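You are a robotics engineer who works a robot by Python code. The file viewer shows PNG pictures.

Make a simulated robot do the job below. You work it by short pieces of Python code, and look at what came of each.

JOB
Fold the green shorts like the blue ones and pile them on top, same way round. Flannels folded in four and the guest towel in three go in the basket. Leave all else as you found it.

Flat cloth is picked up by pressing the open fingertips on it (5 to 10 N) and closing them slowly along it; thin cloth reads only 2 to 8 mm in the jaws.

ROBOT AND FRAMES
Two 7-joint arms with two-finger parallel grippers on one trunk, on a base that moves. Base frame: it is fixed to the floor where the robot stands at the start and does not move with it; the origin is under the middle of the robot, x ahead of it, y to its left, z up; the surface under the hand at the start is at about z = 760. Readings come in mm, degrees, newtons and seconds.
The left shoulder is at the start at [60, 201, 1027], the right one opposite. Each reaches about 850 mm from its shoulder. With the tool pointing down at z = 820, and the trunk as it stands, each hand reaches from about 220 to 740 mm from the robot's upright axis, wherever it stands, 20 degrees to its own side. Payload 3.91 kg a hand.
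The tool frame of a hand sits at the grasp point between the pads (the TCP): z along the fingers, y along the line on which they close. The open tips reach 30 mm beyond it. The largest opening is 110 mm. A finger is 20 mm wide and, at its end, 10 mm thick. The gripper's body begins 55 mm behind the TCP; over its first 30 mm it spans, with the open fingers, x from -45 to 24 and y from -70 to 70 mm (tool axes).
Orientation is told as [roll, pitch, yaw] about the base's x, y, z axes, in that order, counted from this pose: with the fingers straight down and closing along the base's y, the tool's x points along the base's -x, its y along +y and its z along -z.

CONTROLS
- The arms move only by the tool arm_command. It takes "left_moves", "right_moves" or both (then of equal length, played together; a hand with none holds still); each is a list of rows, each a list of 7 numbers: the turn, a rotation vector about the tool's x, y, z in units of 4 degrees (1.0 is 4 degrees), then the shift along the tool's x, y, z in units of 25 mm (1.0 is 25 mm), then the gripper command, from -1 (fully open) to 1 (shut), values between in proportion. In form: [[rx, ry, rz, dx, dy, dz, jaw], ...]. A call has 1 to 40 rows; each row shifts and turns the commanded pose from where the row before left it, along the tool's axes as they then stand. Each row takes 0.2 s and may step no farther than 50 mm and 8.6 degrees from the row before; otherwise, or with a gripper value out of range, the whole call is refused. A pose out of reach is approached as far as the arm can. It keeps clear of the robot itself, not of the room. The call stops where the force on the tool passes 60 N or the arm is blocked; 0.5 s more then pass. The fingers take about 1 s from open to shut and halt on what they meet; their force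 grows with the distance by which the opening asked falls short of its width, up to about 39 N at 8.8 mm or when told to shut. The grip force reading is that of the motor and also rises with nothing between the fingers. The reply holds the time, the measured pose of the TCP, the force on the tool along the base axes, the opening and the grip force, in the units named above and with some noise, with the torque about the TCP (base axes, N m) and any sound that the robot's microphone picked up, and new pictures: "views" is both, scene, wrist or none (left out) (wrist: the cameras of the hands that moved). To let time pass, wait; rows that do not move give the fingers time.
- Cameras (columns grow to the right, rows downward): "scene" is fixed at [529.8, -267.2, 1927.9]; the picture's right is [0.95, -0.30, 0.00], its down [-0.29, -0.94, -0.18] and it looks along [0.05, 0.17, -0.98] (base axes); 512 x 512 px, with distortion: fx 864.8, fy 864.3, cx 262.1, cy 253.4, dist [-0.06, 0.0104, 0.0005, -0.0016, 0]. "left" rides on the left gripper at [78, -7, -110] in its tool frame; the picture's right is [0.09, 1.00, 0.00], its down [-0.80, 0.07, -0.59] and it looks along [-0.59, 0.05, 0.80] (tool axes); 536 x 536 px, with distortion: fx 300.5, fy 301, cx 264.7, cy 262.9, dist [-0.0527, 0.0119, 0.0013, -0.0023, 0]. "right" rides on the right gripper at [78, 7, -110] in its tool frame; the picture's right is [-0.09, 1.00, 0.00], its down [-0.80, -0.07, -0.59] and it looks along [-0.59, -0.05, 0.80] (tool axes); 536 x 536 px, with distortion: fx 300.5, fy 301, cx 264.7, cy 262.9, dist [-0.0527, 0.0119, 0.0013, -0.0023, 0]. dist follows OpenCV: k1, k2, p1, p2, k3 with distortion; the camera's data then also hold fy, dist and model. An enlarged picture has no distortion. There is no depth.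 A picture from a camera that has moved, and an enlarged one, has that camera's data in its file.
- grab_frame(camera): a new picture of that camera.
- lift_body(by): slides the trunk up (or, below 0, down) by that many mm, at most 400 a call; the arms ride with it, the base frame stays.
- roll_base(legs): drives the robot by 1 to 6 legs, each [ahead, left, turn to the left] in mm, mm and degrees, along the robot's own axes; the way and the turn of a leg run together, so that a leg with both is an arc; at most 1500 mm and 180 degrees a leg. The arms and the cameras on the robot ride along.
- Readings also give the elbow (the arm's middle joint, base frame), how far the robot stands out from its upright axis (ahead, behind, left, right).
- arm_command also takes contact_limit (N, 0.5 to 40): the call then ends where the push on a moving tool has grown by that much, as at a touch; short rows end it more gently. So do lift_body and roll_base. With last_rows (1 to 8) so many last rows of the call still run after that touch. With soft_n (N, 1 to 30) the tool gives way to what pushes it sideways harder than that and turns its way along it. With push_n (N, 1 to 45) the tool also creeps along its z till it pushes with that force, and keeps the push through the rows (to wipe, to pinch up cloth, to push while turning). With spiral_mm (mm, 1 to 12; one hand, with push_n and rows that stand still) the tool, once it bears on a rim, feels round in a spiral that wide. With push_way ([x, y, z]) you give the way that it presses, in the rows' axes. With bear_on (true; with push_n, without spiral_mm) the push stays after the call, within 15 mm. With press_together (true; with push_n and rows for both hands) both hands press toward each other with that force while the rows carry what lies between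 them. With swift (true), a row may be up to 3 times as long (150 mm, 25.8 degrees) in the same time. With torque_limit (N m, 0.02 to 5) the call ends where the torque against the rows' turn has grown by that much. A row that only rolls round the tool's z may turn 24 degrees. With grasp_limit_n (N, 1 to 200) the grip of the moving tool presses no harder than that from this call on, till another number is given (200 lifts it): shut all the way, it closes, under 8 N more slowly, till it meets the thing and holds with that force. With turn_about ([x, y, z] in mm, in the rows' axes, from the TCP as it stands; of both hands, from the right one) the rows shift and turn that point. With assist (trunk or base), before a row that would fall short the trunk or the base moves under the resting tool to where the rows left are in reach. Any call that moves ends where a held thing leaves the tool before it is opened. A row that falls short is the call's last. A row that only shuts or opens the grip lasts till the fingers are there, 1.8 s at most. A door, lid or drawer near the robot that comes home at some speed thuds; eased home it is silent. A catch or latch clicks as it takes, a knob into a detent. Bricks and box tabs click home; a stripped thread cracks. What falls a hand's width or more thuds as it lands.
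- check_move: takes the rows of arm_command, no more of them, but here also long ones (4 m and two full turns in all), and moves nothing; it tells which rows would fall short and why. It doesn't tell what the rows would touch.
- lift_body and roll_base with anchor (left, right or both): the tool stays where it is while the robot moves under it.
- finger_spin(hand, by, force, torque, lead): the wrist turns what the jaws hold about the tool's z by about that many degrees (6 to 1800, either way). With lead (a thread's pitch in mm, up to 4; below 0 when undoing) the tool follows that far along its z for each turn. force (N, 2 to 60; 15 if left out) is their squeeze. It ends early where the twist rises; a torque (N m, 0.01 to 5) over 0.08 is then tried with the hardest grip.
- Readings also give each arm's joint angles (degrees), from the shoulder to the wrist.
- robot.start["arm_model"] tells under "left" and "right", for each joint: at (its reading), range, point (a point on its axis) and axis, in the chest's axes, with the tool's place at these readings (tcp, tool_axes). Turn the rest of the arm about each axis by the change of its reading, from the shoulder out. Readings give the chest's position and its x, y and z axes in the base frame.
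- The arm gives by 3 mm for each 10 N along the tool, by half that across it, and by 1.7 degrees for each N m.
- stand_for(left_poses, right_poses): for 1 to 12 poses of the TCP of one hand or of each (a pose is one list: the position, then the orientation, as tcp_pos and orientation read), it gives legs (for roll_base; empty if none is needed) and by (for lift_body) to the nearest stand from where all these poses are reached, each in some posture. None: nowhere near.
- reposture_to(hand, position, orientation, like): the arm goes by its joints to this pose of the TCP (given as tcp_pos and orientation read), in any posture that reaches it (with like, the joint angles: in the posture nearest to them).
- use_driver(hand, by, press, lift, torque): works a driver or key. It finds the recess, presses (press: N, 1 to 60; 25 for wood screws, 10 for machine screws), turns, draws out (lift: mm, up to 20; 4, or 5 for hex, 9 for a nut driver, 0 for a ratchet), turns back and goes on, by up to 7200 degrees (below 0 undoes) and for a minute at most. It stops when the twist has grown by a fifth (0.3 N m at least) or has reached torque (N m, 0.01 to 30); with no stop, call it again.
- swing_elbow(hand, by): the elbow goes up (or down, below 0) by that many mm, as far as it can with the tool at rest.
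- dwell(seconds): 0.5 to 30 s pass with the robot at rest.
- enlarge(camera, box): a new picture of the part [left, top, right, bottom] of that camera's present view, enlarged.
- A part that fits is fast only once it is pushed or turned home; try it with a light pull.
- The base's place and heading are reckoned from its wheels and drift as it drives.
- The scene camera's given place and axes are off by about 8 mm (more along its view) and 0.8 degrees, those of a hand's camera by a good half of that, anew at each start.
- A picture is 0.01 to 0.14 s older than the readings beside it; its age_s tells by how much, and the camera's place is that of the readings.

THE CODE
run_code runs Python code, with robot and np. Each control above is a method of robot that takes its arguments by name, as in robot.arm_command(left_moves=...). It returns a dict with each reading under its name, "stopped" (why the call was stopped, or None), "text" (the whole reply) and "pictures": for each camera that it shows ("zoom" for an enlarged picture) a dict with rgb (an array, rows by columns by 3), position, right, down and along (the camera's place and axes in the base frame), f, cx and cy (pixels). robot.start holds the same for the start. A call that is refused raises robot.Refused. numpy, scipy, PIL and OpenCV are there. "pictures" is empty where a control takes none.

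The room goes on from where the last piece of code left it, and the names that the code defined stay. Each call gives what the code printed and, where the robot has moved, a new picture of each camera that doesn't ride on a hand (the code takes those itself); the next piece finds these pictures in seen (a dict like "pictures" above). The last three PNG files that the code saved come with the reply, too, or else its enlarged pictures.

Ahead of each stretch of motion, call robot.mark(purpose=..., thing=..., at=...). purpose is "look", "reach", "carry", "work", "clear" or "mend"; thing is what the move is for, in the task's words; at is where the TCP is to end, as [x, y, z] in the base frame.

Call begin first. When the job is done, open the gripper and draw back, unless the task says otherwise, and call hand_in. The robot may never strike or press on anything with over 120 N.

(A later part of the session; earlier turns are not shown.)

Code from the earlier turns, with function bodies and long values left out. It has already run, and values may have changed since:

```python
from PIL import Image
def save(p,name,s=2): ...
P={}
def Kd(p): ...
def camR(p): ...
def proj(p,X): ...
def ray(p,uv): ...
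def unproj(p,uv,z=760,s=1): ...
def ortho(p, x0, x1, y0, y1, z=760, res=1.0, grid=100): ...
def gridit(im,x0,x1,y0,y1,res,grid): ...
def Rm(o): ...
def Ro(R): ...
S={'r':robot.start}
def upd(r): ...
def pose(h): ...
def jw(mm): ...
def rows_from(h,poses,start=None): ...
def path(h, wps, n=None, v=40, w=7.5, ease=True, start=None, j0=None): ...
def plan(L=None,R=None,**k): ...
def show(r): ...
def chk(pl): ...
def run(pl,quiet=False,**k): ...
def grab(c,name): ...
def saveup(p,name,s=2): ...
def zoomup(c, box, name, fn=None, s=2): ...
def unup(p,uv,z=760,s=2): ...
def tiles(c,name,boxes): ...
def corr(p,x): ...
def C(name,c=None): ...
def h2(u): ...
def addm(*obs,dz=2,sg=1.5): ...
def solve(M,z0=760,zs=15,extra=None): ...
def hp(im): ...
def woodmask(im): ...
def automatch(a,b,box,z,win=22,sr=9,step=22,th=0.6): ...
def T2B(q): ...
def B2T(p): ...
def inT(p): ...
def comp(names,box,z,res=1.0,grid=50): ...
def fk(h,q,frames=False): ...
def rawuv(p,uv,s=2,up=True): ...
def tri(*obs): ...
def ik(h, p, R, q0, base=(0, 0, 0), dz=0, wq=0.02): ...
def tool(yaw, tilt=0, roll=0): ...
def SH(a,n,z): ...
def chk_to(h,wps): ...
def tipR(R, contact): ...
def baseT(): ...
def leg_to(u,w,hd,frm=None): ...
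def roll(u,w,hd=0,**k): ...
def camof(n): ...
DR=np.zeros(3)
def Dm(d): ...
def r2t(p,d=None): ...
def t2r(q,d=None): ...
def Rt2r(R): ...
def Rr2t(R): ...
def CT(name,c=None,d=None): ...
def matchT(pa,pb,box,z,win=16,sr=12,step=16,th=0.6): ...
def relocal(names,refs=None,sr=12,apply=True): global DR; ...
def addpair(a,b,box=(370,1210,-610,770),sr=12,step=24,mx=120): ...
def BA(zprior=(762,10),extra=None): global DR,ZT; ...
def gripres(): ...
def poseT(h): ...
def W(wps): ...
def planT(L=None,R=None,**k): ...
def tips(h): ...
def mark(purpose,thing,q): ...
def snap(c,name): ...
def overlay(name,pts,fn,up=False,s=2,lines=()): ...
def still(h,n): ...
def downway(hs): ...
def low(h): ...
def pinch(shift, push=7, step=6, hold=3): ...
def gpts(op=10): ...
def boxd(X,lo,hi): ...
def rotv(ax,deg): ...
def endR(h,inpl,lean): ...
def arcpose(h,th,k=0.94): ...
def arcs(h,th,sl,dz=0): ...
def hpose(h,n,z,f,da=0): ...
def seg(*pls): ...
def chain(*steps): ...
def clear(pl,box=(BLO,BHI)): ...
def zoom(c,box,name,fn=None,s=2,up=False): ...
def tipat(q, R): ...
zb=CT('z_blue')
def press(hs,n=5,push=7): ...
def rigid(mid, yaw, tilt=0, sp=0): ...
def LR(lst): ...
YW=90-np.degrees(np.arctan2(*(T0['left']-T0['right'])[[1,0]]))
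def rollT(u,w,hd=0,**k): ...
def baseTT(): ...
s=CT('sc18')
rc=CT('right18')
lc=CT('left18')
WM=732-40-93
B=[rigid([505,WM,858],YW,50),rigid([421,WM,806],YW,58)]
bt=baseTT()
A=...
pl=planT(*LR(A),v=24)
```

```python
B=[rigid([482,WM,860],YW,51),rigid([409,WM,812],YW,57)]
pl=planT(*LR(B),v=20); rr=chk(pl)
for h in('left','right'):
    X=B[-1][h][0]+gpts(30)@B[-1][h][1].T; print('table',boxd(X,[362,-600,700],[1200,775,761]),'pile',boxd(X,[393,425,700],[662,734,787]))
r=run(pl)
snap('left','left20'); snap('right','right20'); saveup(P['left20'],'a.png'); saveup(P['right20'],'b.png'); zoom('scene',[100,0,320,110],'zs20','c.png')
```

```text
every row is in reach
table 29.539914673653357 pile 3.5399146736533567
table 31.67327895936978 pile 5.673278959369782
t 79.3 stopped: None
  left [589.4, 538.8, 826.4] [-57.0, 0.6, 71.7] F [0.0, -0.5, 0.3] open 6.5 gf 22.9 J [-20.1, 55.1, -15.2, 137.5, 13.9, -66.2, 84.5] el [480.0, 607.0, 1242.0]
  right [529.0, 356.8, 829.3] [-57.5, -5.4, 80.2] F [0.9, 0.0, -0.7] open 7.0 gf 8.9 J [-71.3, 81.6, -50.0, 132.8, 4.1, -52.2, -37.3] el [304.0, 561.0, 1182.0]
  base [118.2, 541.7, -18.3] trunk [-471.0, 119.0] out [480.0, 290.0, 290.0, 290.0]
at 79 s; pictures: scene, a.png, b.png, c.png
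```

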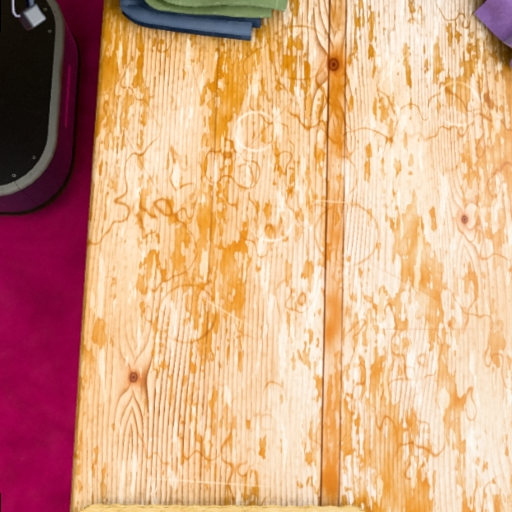

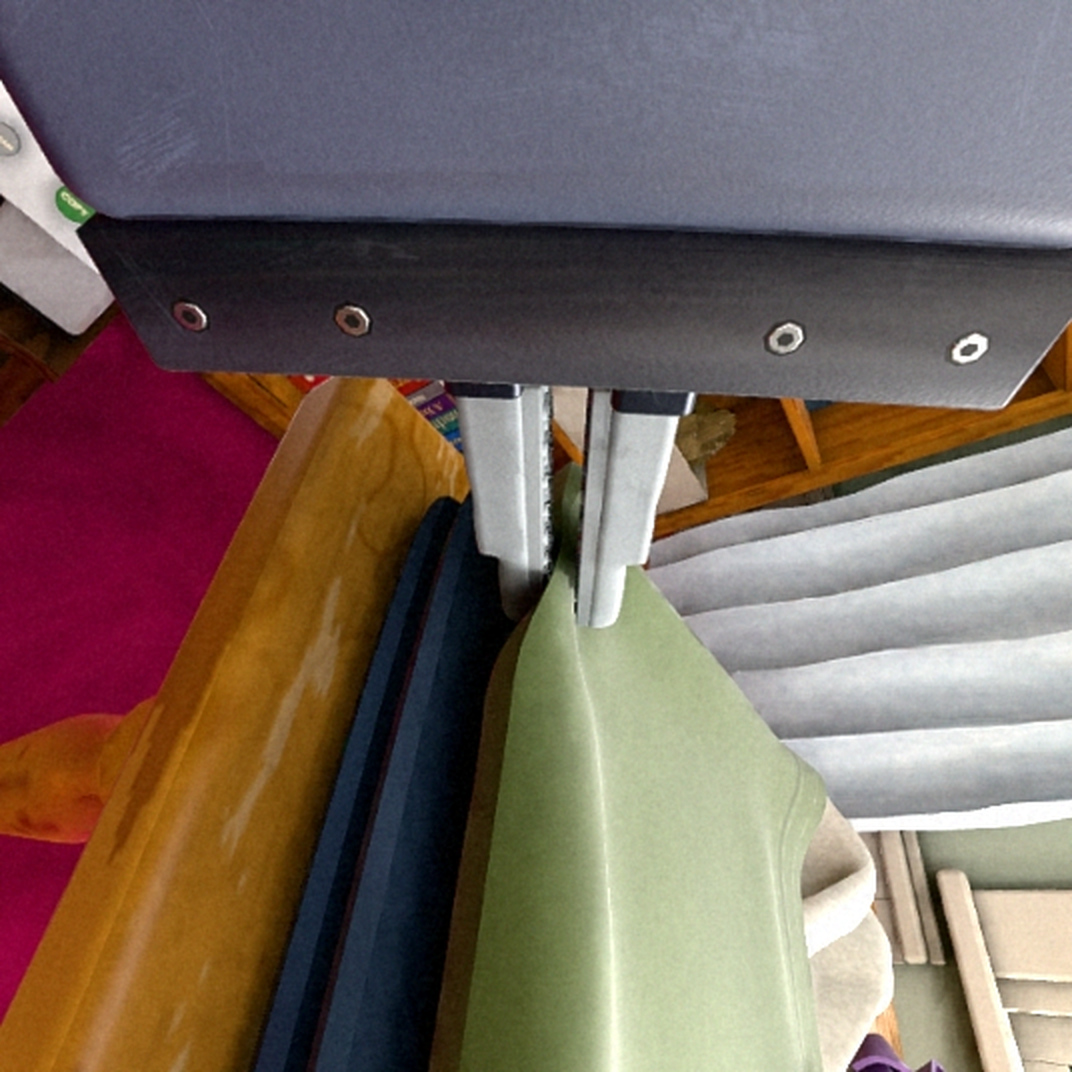

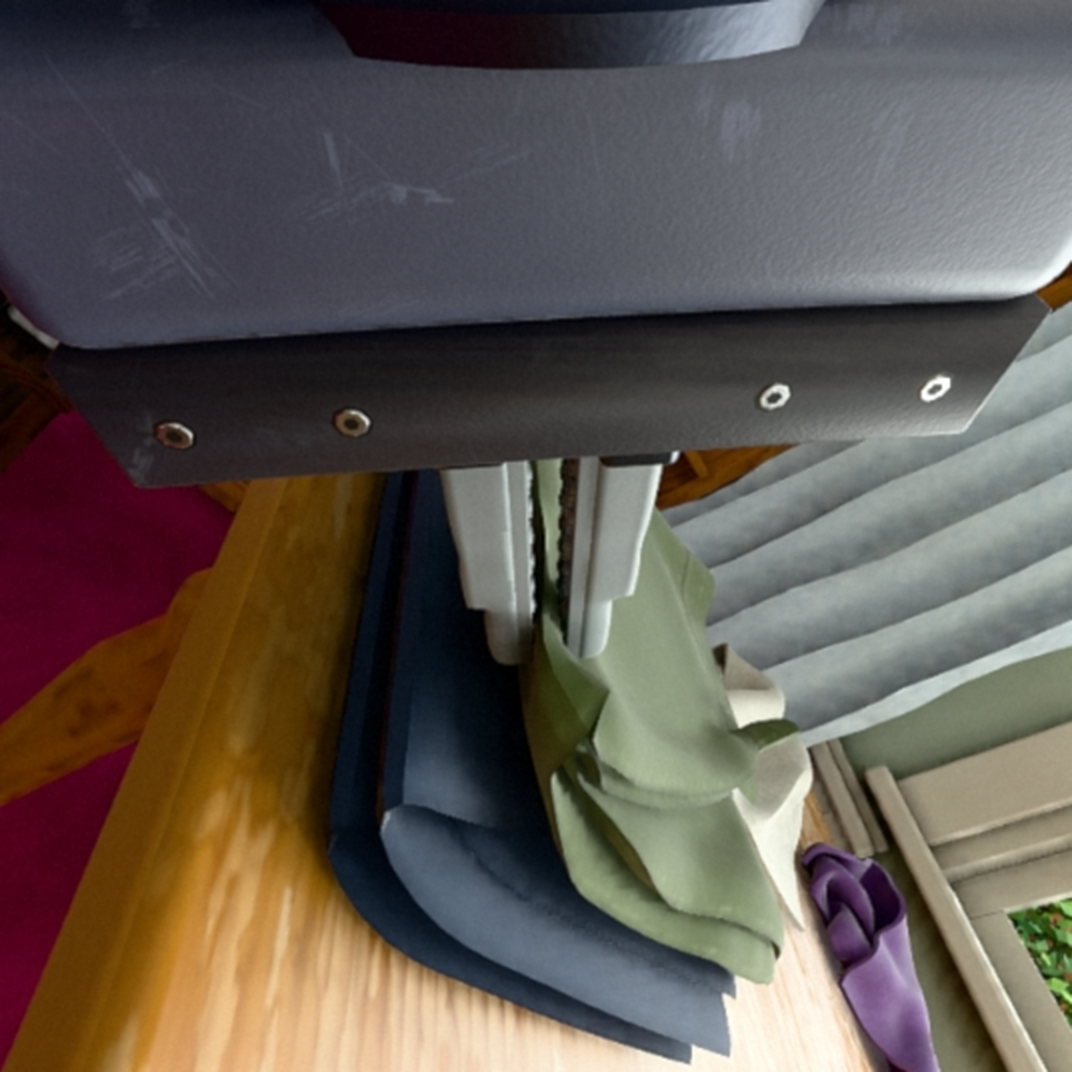

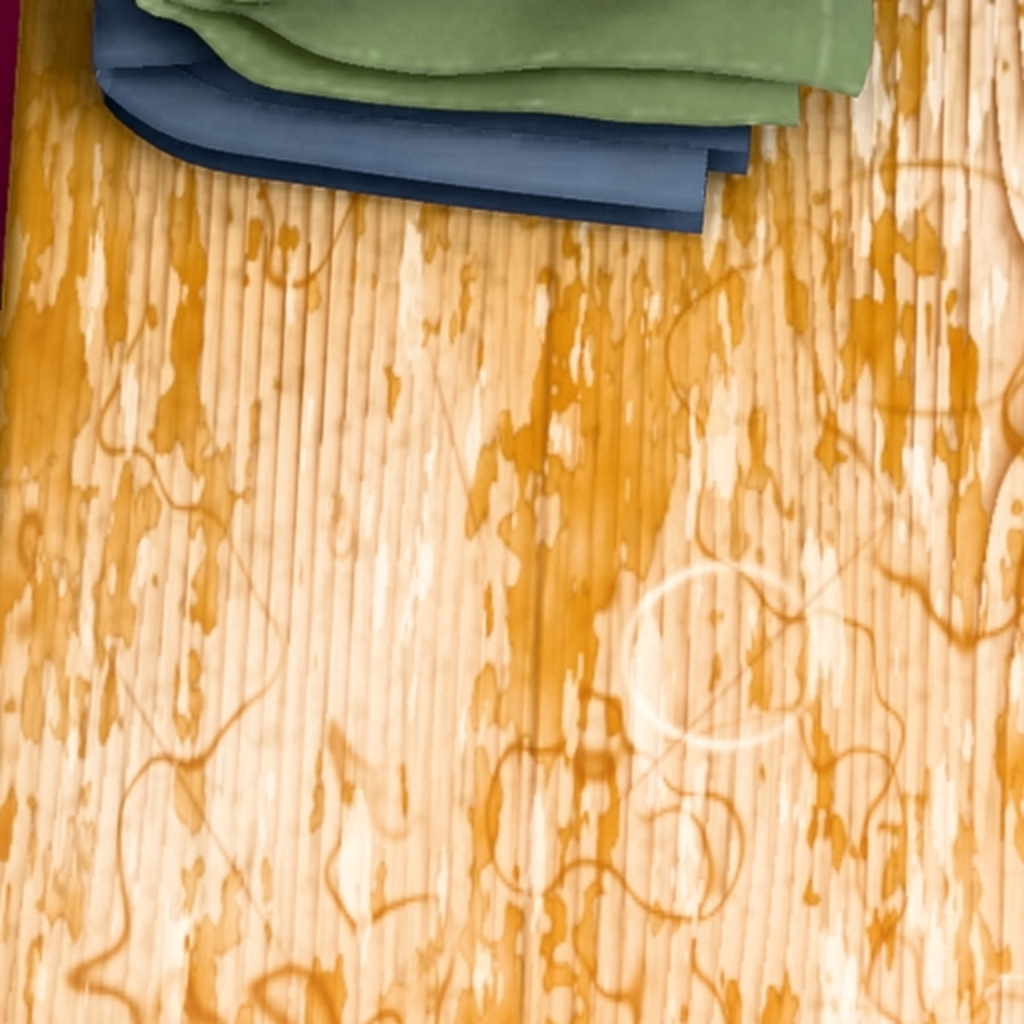

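```python
E=rigid([401,WM-7,811],YW,57)
def off(x,d,j=None,R=None): return (x[0]+np.array(d,float),x[1] if R is None else R,j)
upL=(np.array([430,690,1010.]),tool(35,8,-12),jw(30)); upR=(np.array([440,450,1010.]),tool(45,8,-10),jw(30))
pl=chain(([off(E['left'],[0,0,0],1)],[off(E['right'],[0,0,0],1)],dict(n=2)),
 ([off(E['left'],[0,0,1],jw(28))],[off(E['right'],[0,0,1],jw(28))],dict(n=4,ease=False)),
 ([off(E['left'],[-30,0,6]),off(E['left'],[-42,0,60]),upL],[off(E['right'],[-30,0,6]),off(E['right'],[-42,0,60]),upR],dict(v=26)))
clear(pl); rr=chk(pl)
if 'every row' in rr['text']:
    mark('clear','green shorts',upL[0]); r=run(pl)
    snap('left','left21'); snap('right','right21'); saveup(P['left21'],'a.png'); saveup(P['right21'],'b.png'); zoom('scene',[100,0,320,110],'zs21','c.png')
```

```text
left 19 rows; basket 787 min z 791.4
right 19 rows; basket 575 min z 793.5
hands apart 46
every row is in reach
t 85.9 stopped: None
  left [630.9, 521.0, 1009.4] [-12.0, -8.1, 16.7] F [-0.6, 0.5, -0.1] open 30.8 gf 0.0 J [-65.1, 48.4, -80.6, 99.2, 41.0, 58.5, 9.2] el [298.0, 546.0, 1316.0]
  right [565.2, 290.9, 1009.5] [-10.0, -8.1, 26.7] F [0.0, -0.4, 0.0] open 30.9 gf 0.0 J [-59.6, 39.5, -54.8, 93.7, 9.6, 53.0, -37.3] el [245.0, 374.0, 1335.0]
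  base [118.2, 541.7, -18.3] trunk [-471.0, 119.0] out [540.0, 290.0, 290.0, 300.0]
at 86 s; pictures: scene, a.png, b.png, c.png
```

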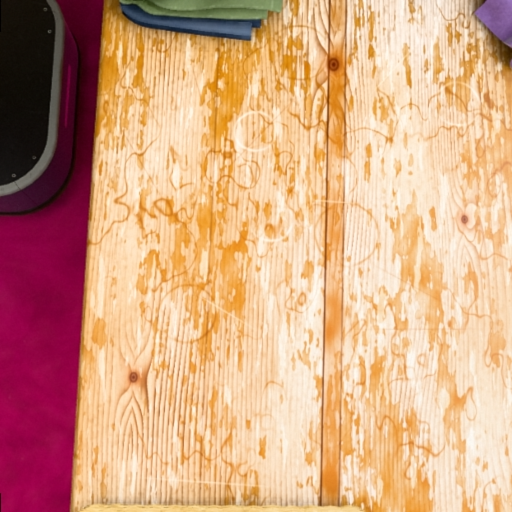

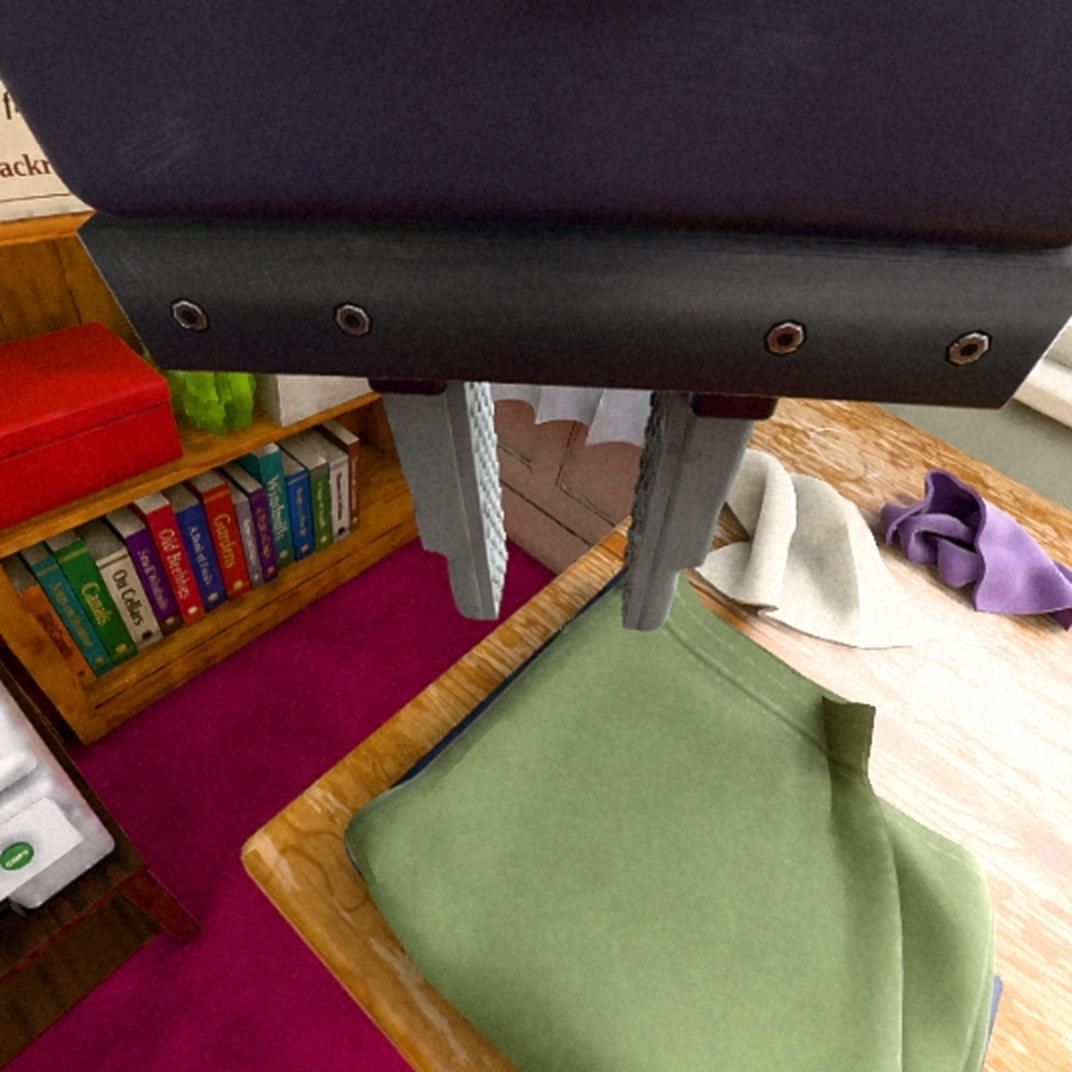

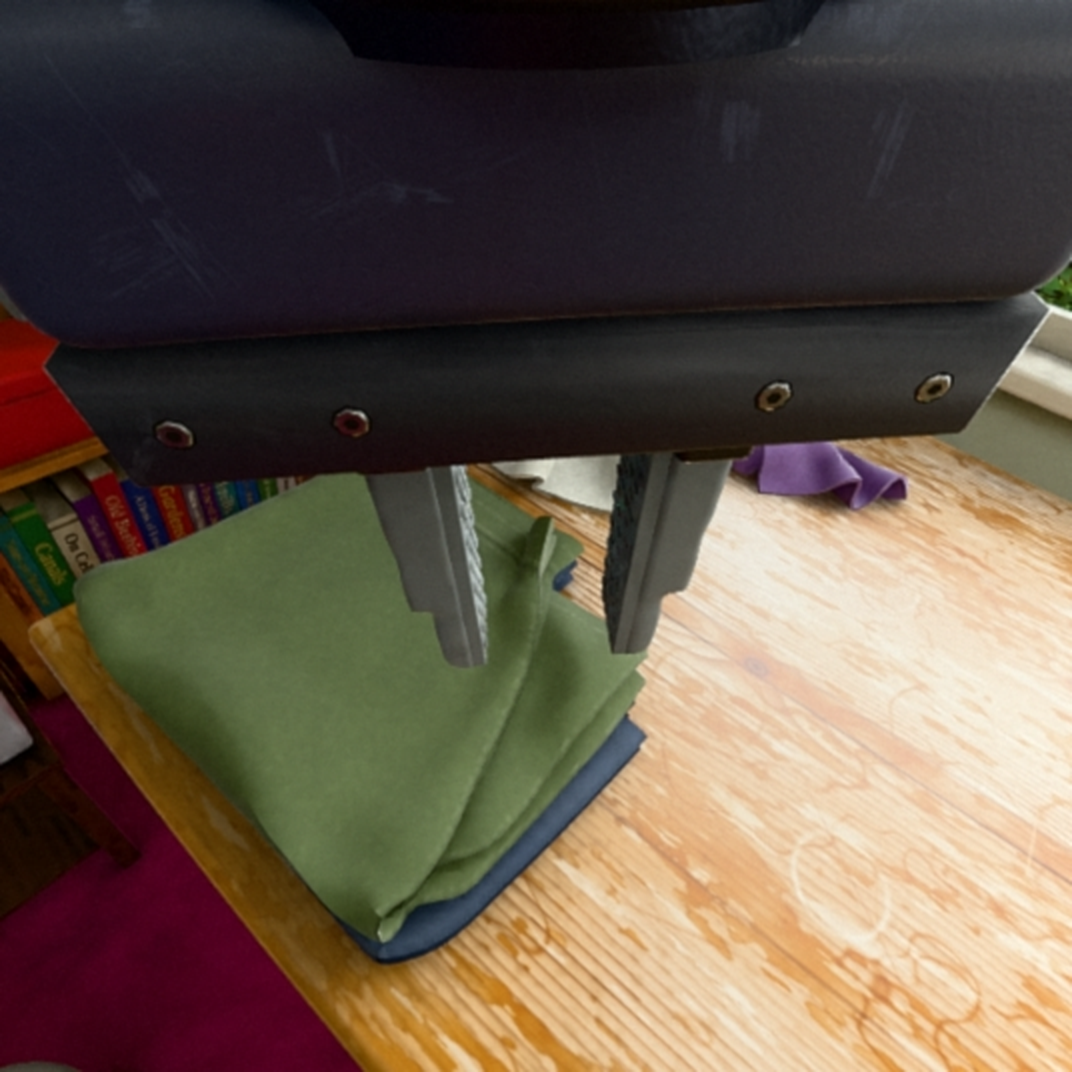

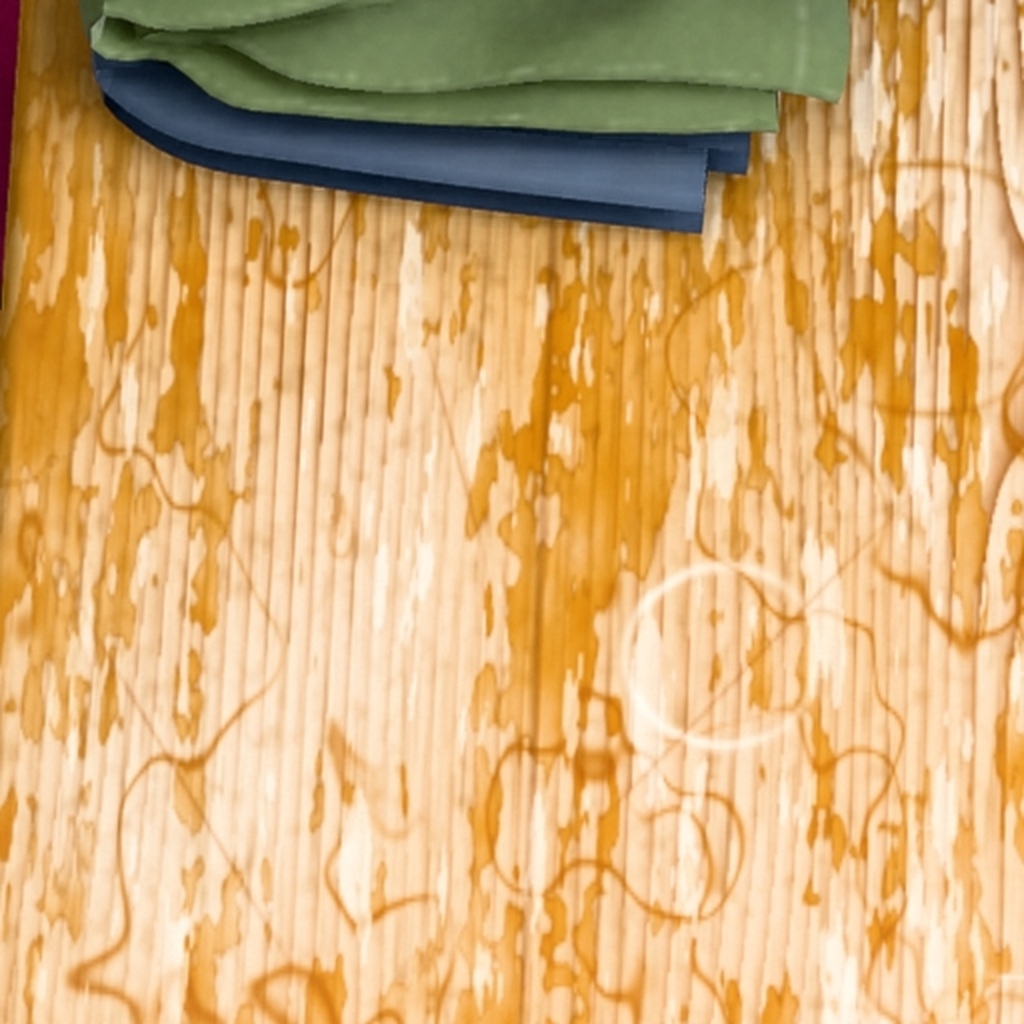

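```python
zoom('left',[60,110,180,230],'zl21','a.png',1.5,up=True); zoom('right',[205,195,325,315],'zr21','b.png',1.5,up=True)
ims=[ortho(CT(n),340,760,380,790,z=802,res=0.8,grid=50) for n in('left21','right21')]
Image.fromarray(np.hstack(ims)).save('c.png')
```

```text
at 86 s; pictures: a.png, b.png, c.png
```

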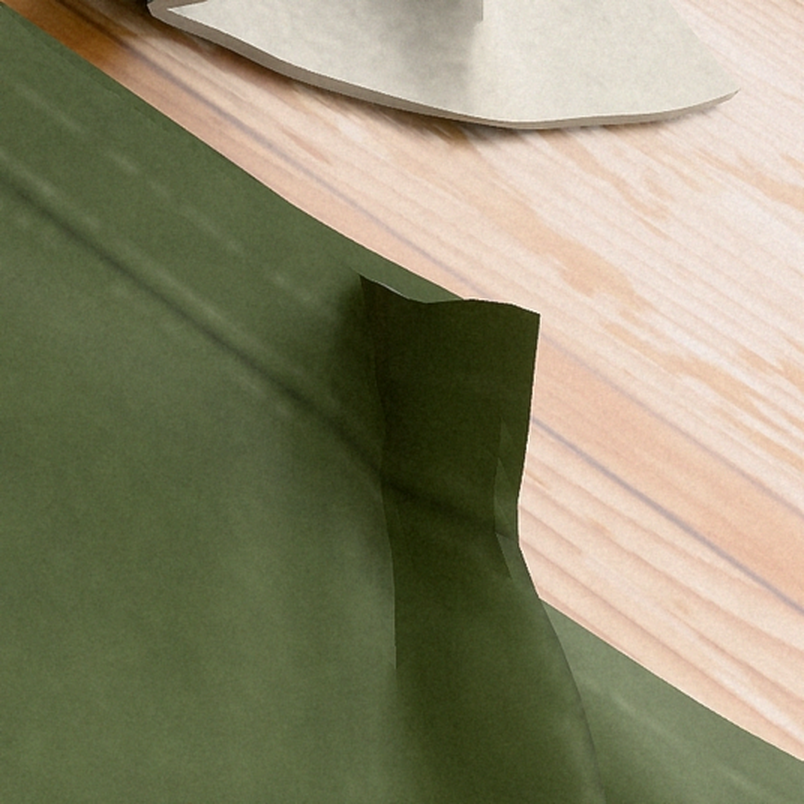

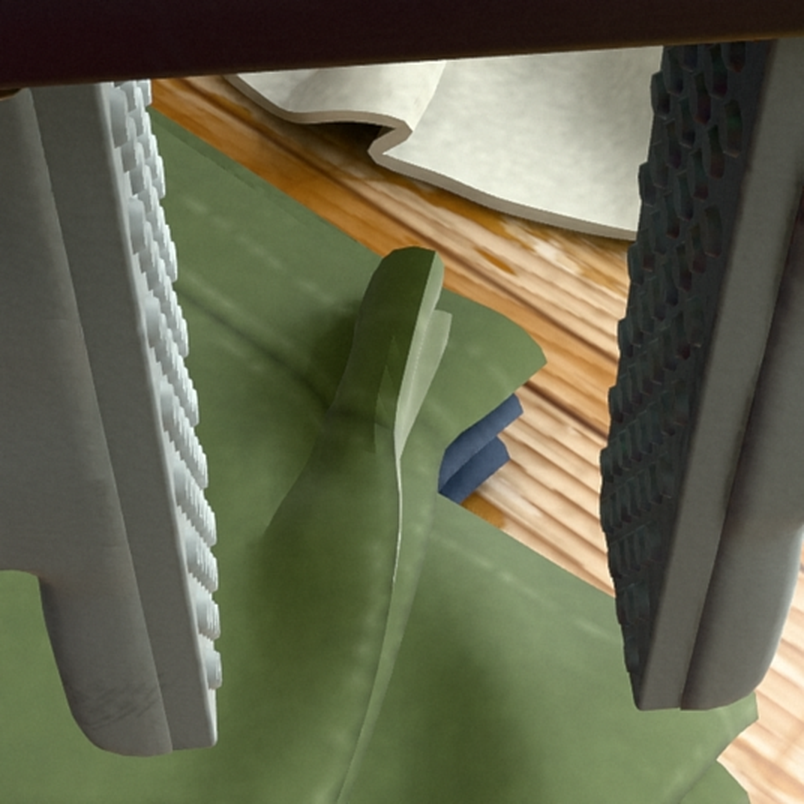

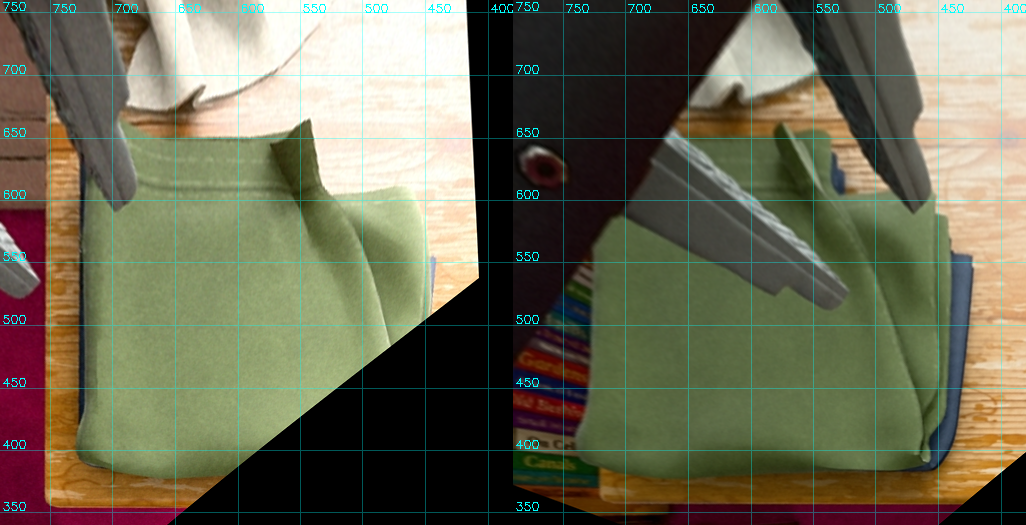

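```python
zl,zr=CT('zl21'),CT('zr21')
print(tri((zl,rawuv(zl,[540,314],1.5)),(zr,rawuv(zr,[437,252],1.5))),tri((zl,rawuv(zl,[497,532],1.5)),(zr,rawuv(zr,[376,425],1.5))))
RhL=tool(0,15,-18); RhR=tool(0,15,25)
hL=tipat([627,692,800],RhL); hR=tipat([630,600,802],RhR)
pl=chain(([(hL+[-40,10,80],tool(8,14,-17),jw(14)),(hL,RhL,jw(13))],[(hR+[-40,-25,95],tool(10,13,18),jw(14)),(hR+[0,2,45],RhR,jw(13)),(hR,RhR,jw(13))],dict(v=32)))
clear(pl); rr=chk(pl)
if 'every row' in rr['text']:
    mark('mend','green shorts: hold the waistband and flatten its corner',hL); r=run(pl,quiet=True)
    r=upd(robot.arm_command(left_moves=still('left',5),push_n=9,push_way=downway(['left']),bear_on=True)); show(r)
    def low2(h):
        p,R=poseT(h); o=S['r'][h+'_opening']/2+8; return min((p+R@np.array([x,y,30]))[2] for x in(-8,8) for y in(-o,o))
    print(tips('left'),low2('left'),tips('right'),low2('right'))
    snap('left','left22'); snap('right','right22'); saveup(P['left22'],'a.png'); saveup(P['right22'],'b.png')
```

```text
(array([626.5, 555.5, 837.9]), [0.2, 0.2]) (array([595.6, 542.9, 819.1]), [0.3, 0.3])
left 11 rows; basket 867 min z 799.1
right 11 rows; basket 625 min z 800.2
hands apart 51
every row is in reach
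t 89.7 stopped: None
  left [814.9, 472.6, 831.4] [-17.9, -15.3, -18.3] F [-2.1, 0.5, 9.3] open 13.3 gf 0.1 J [-18.6, 70.9, -48.2, 58.6, 55.0, 54.7, -32.5] el [510.0, 561.0, 1166.0]
  right [782.8, 362.9, 834.5] [25.0, -15.3, -18.5] F [1.1, 0.0, 1.9] open 12.8 gf 0.2 J [-26.5, 77.2, -33.8, 48.5, 45.5, 49.0, -11.5] el [430.0, 343.0, 1148.0]
  base [118.2, 541.7, -18.3] trunk [-471.0, 119.0] out [720.0, 290.0, 290.0, 300.0]
[627.  692.  803.9] 797.4098078514021 [630.9 599.7 808.3] 800.2934286731655
at 90 s; pictures: scene, a.png, b.png
```

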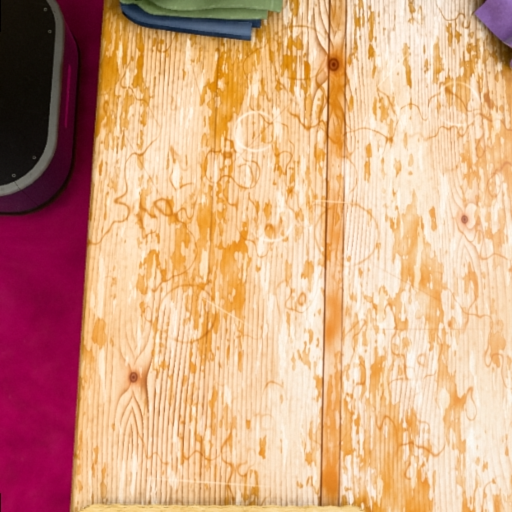

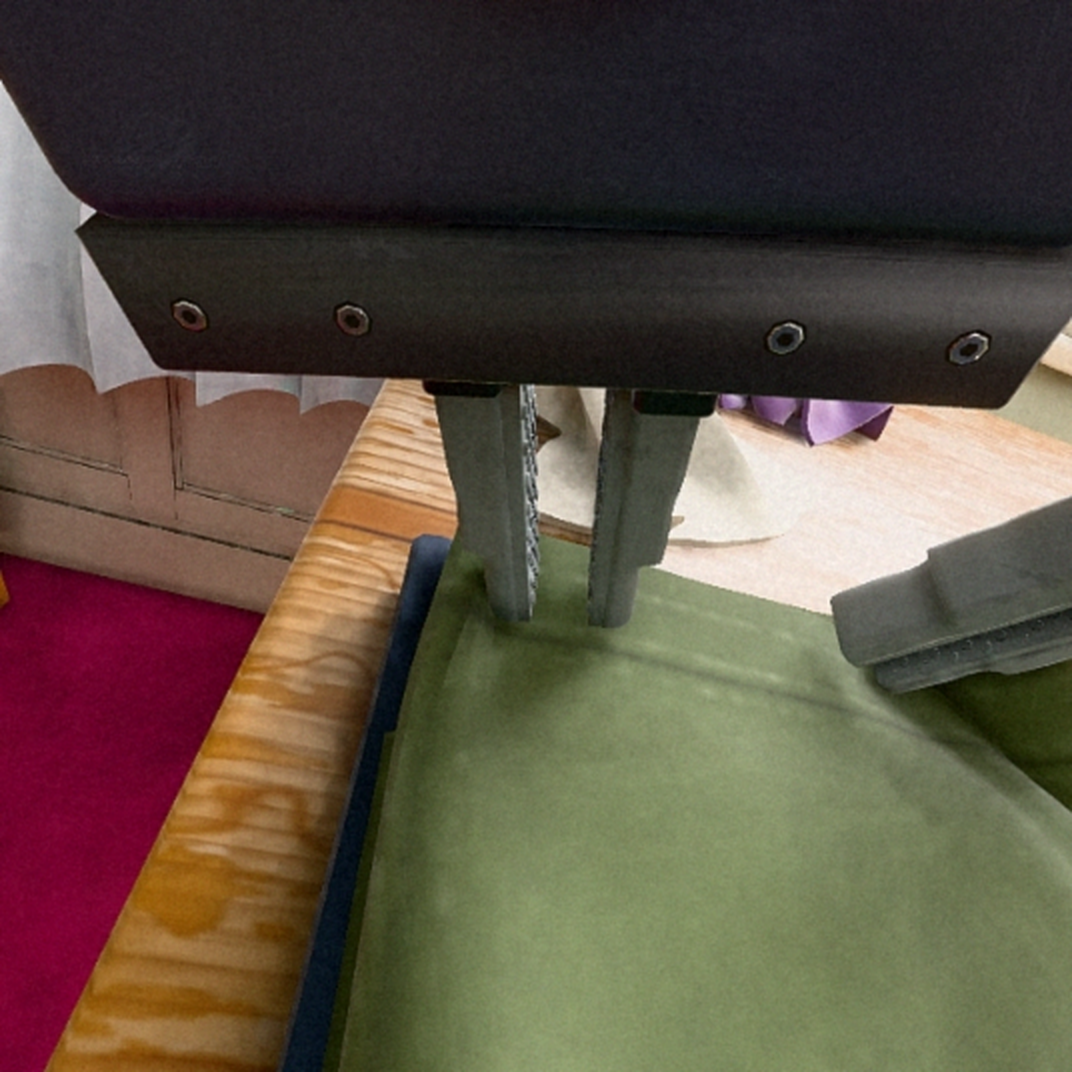

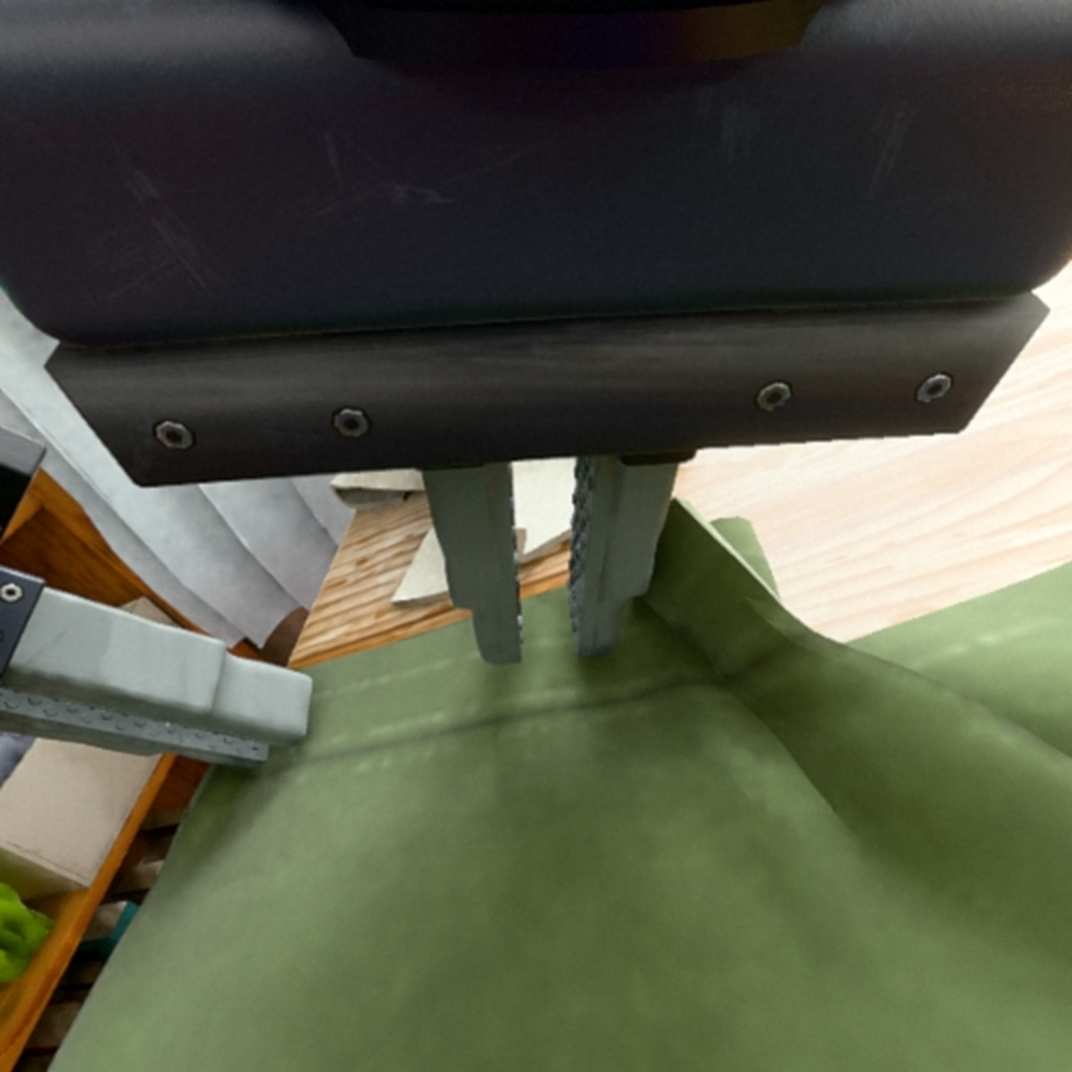

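```python
p0,Rr=poseT('right')
pl=planT(R=[(p0+[-4,-30,0],Rr,None),(p0+[-2,-62,-2],Rr,None)],v=7,ease=False)
mark('mend','green shorts: flatten the waist corner',p0+[-2,-62,-2])
r=run(pl)
snap('right','right23'); saveup(P['right23'],'b.png'); snap('left','left23'); saveup(P['left23'],'a.png')
```

```text
t 92.0 stopped: None
  left [814.9, 472.4, 831.4] [-17.9, -15.3, -18.3] F [-1.8, 0.4, 9.1] open 13.3 gf 0.0 J [-18.7, 70.8, -48.2, 58.6, 54.9, 54.8, -32.5] el [510.0, 561.0, 1166.0]
  right [761.7, 304.2, 831.9] [25.0, -15.2, -18.4] F [0.3, 0.2, 0.6] open 12.9 gf 0.0 J [-22.2, 72.8, -33.6, 54.5, 46.9, 48.9, -20.0] el [424.0, 311.0, 1162.0]
  base [118.2, 541.7, -18.3] trunk [-471.0, 119.0] out [710.0, 290.0, 290.0, 290.0]
at 92 s; pictures: scene, b.png, a.png
```

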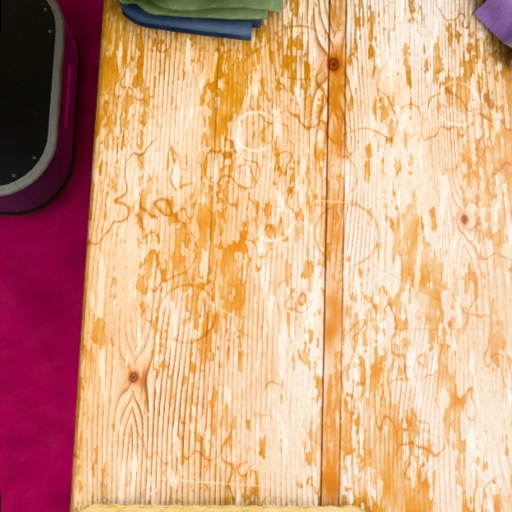

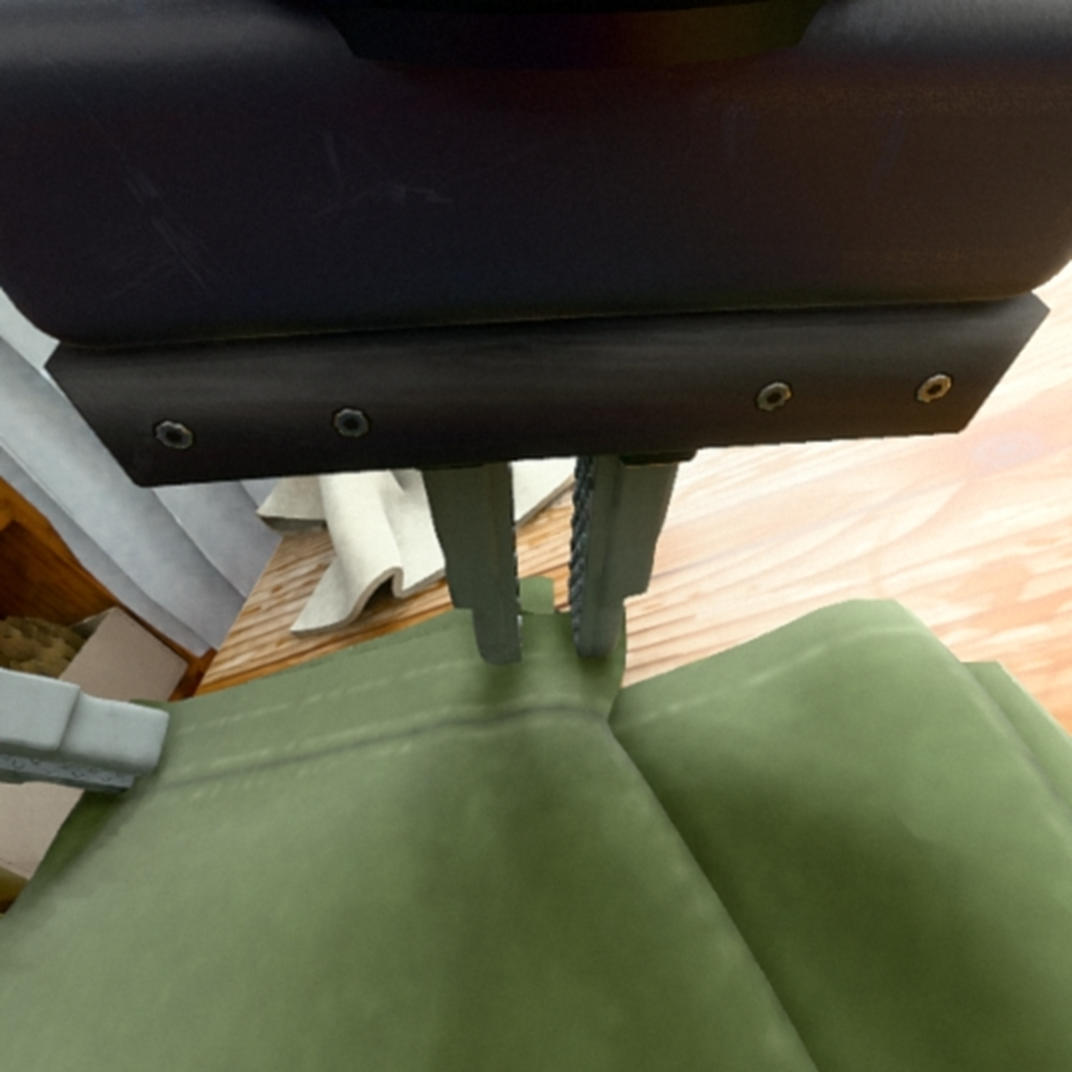

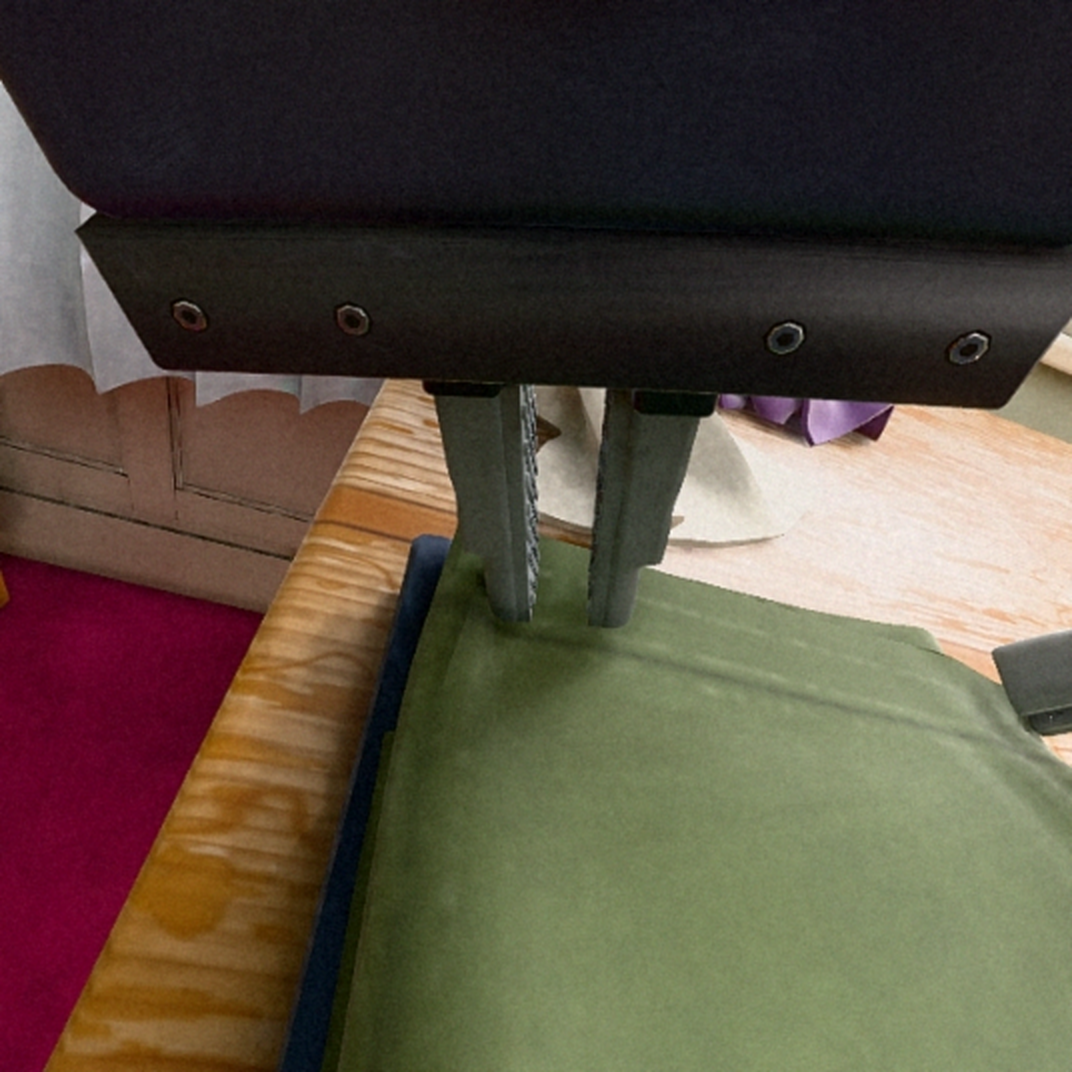

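```python
p0,Rr=poseT('right'); pl0,Rl0=poseT('left')
run(planT(R=[(p0+[0,-12,-4],Rr,None),(p0+[0,-26,6],Rr,None),(p0+[0,-36,45],Rr,jw(20))],v=14),quiet=True)
mark('clear','green shorts',[570,690,950])
pl=chain(([(pl0+[0,0,45],None,None),(np.array([560,690,945.]),tool(-80,0,0),jw(40))],[(np.array([600,495,905.]),tool(15,10,15),jw(25)),(np.array([590,480,950.]),tool(85,0,0),jw(40))],dict(v=30)))
clear(pl); rr=chk(pl)
if 'every row' in rr['text']:
    r=run(pl)
    snap('left','left24'); snap('right','right24'); saveup(P['left24'],'a.png'); saveup(P['right24'],'b.png')
```

```text
left 13 rows; basket 855 min z 813.0
right 13 rows; basket 591 min z 847.5
hands apart 87
every row is in reach
t 97.3 stopped: None
  left [755.6, 480.5, 941.5] [-0.2, 0.0, -98.8] F [0.1, 0.6, 0.1] open 39.6 gf 0.1 J [-30.4, 62.6, -50.8, 56.1, 24.3, 75.0, -86.6] el [458.0, 545.0, 1225.0]
  right [717.7, 272.1, 950.5] [0.0, -0.1, 66.7] F [0.1, -0.2, 0.0] open 38.9 gf 0.0 J [-27.5, 68.8, -39.0, 37.8, 16.4, 82.7, -77.5] el [410.0, 331.0, 1192.0]
  base [118.2, 541.7, -18.3] trunk [-471.0, 119.0] out [710.0, 290.0, 300.0, 300.0]
at 97 s; pictures: scene, a.png, b.png
```

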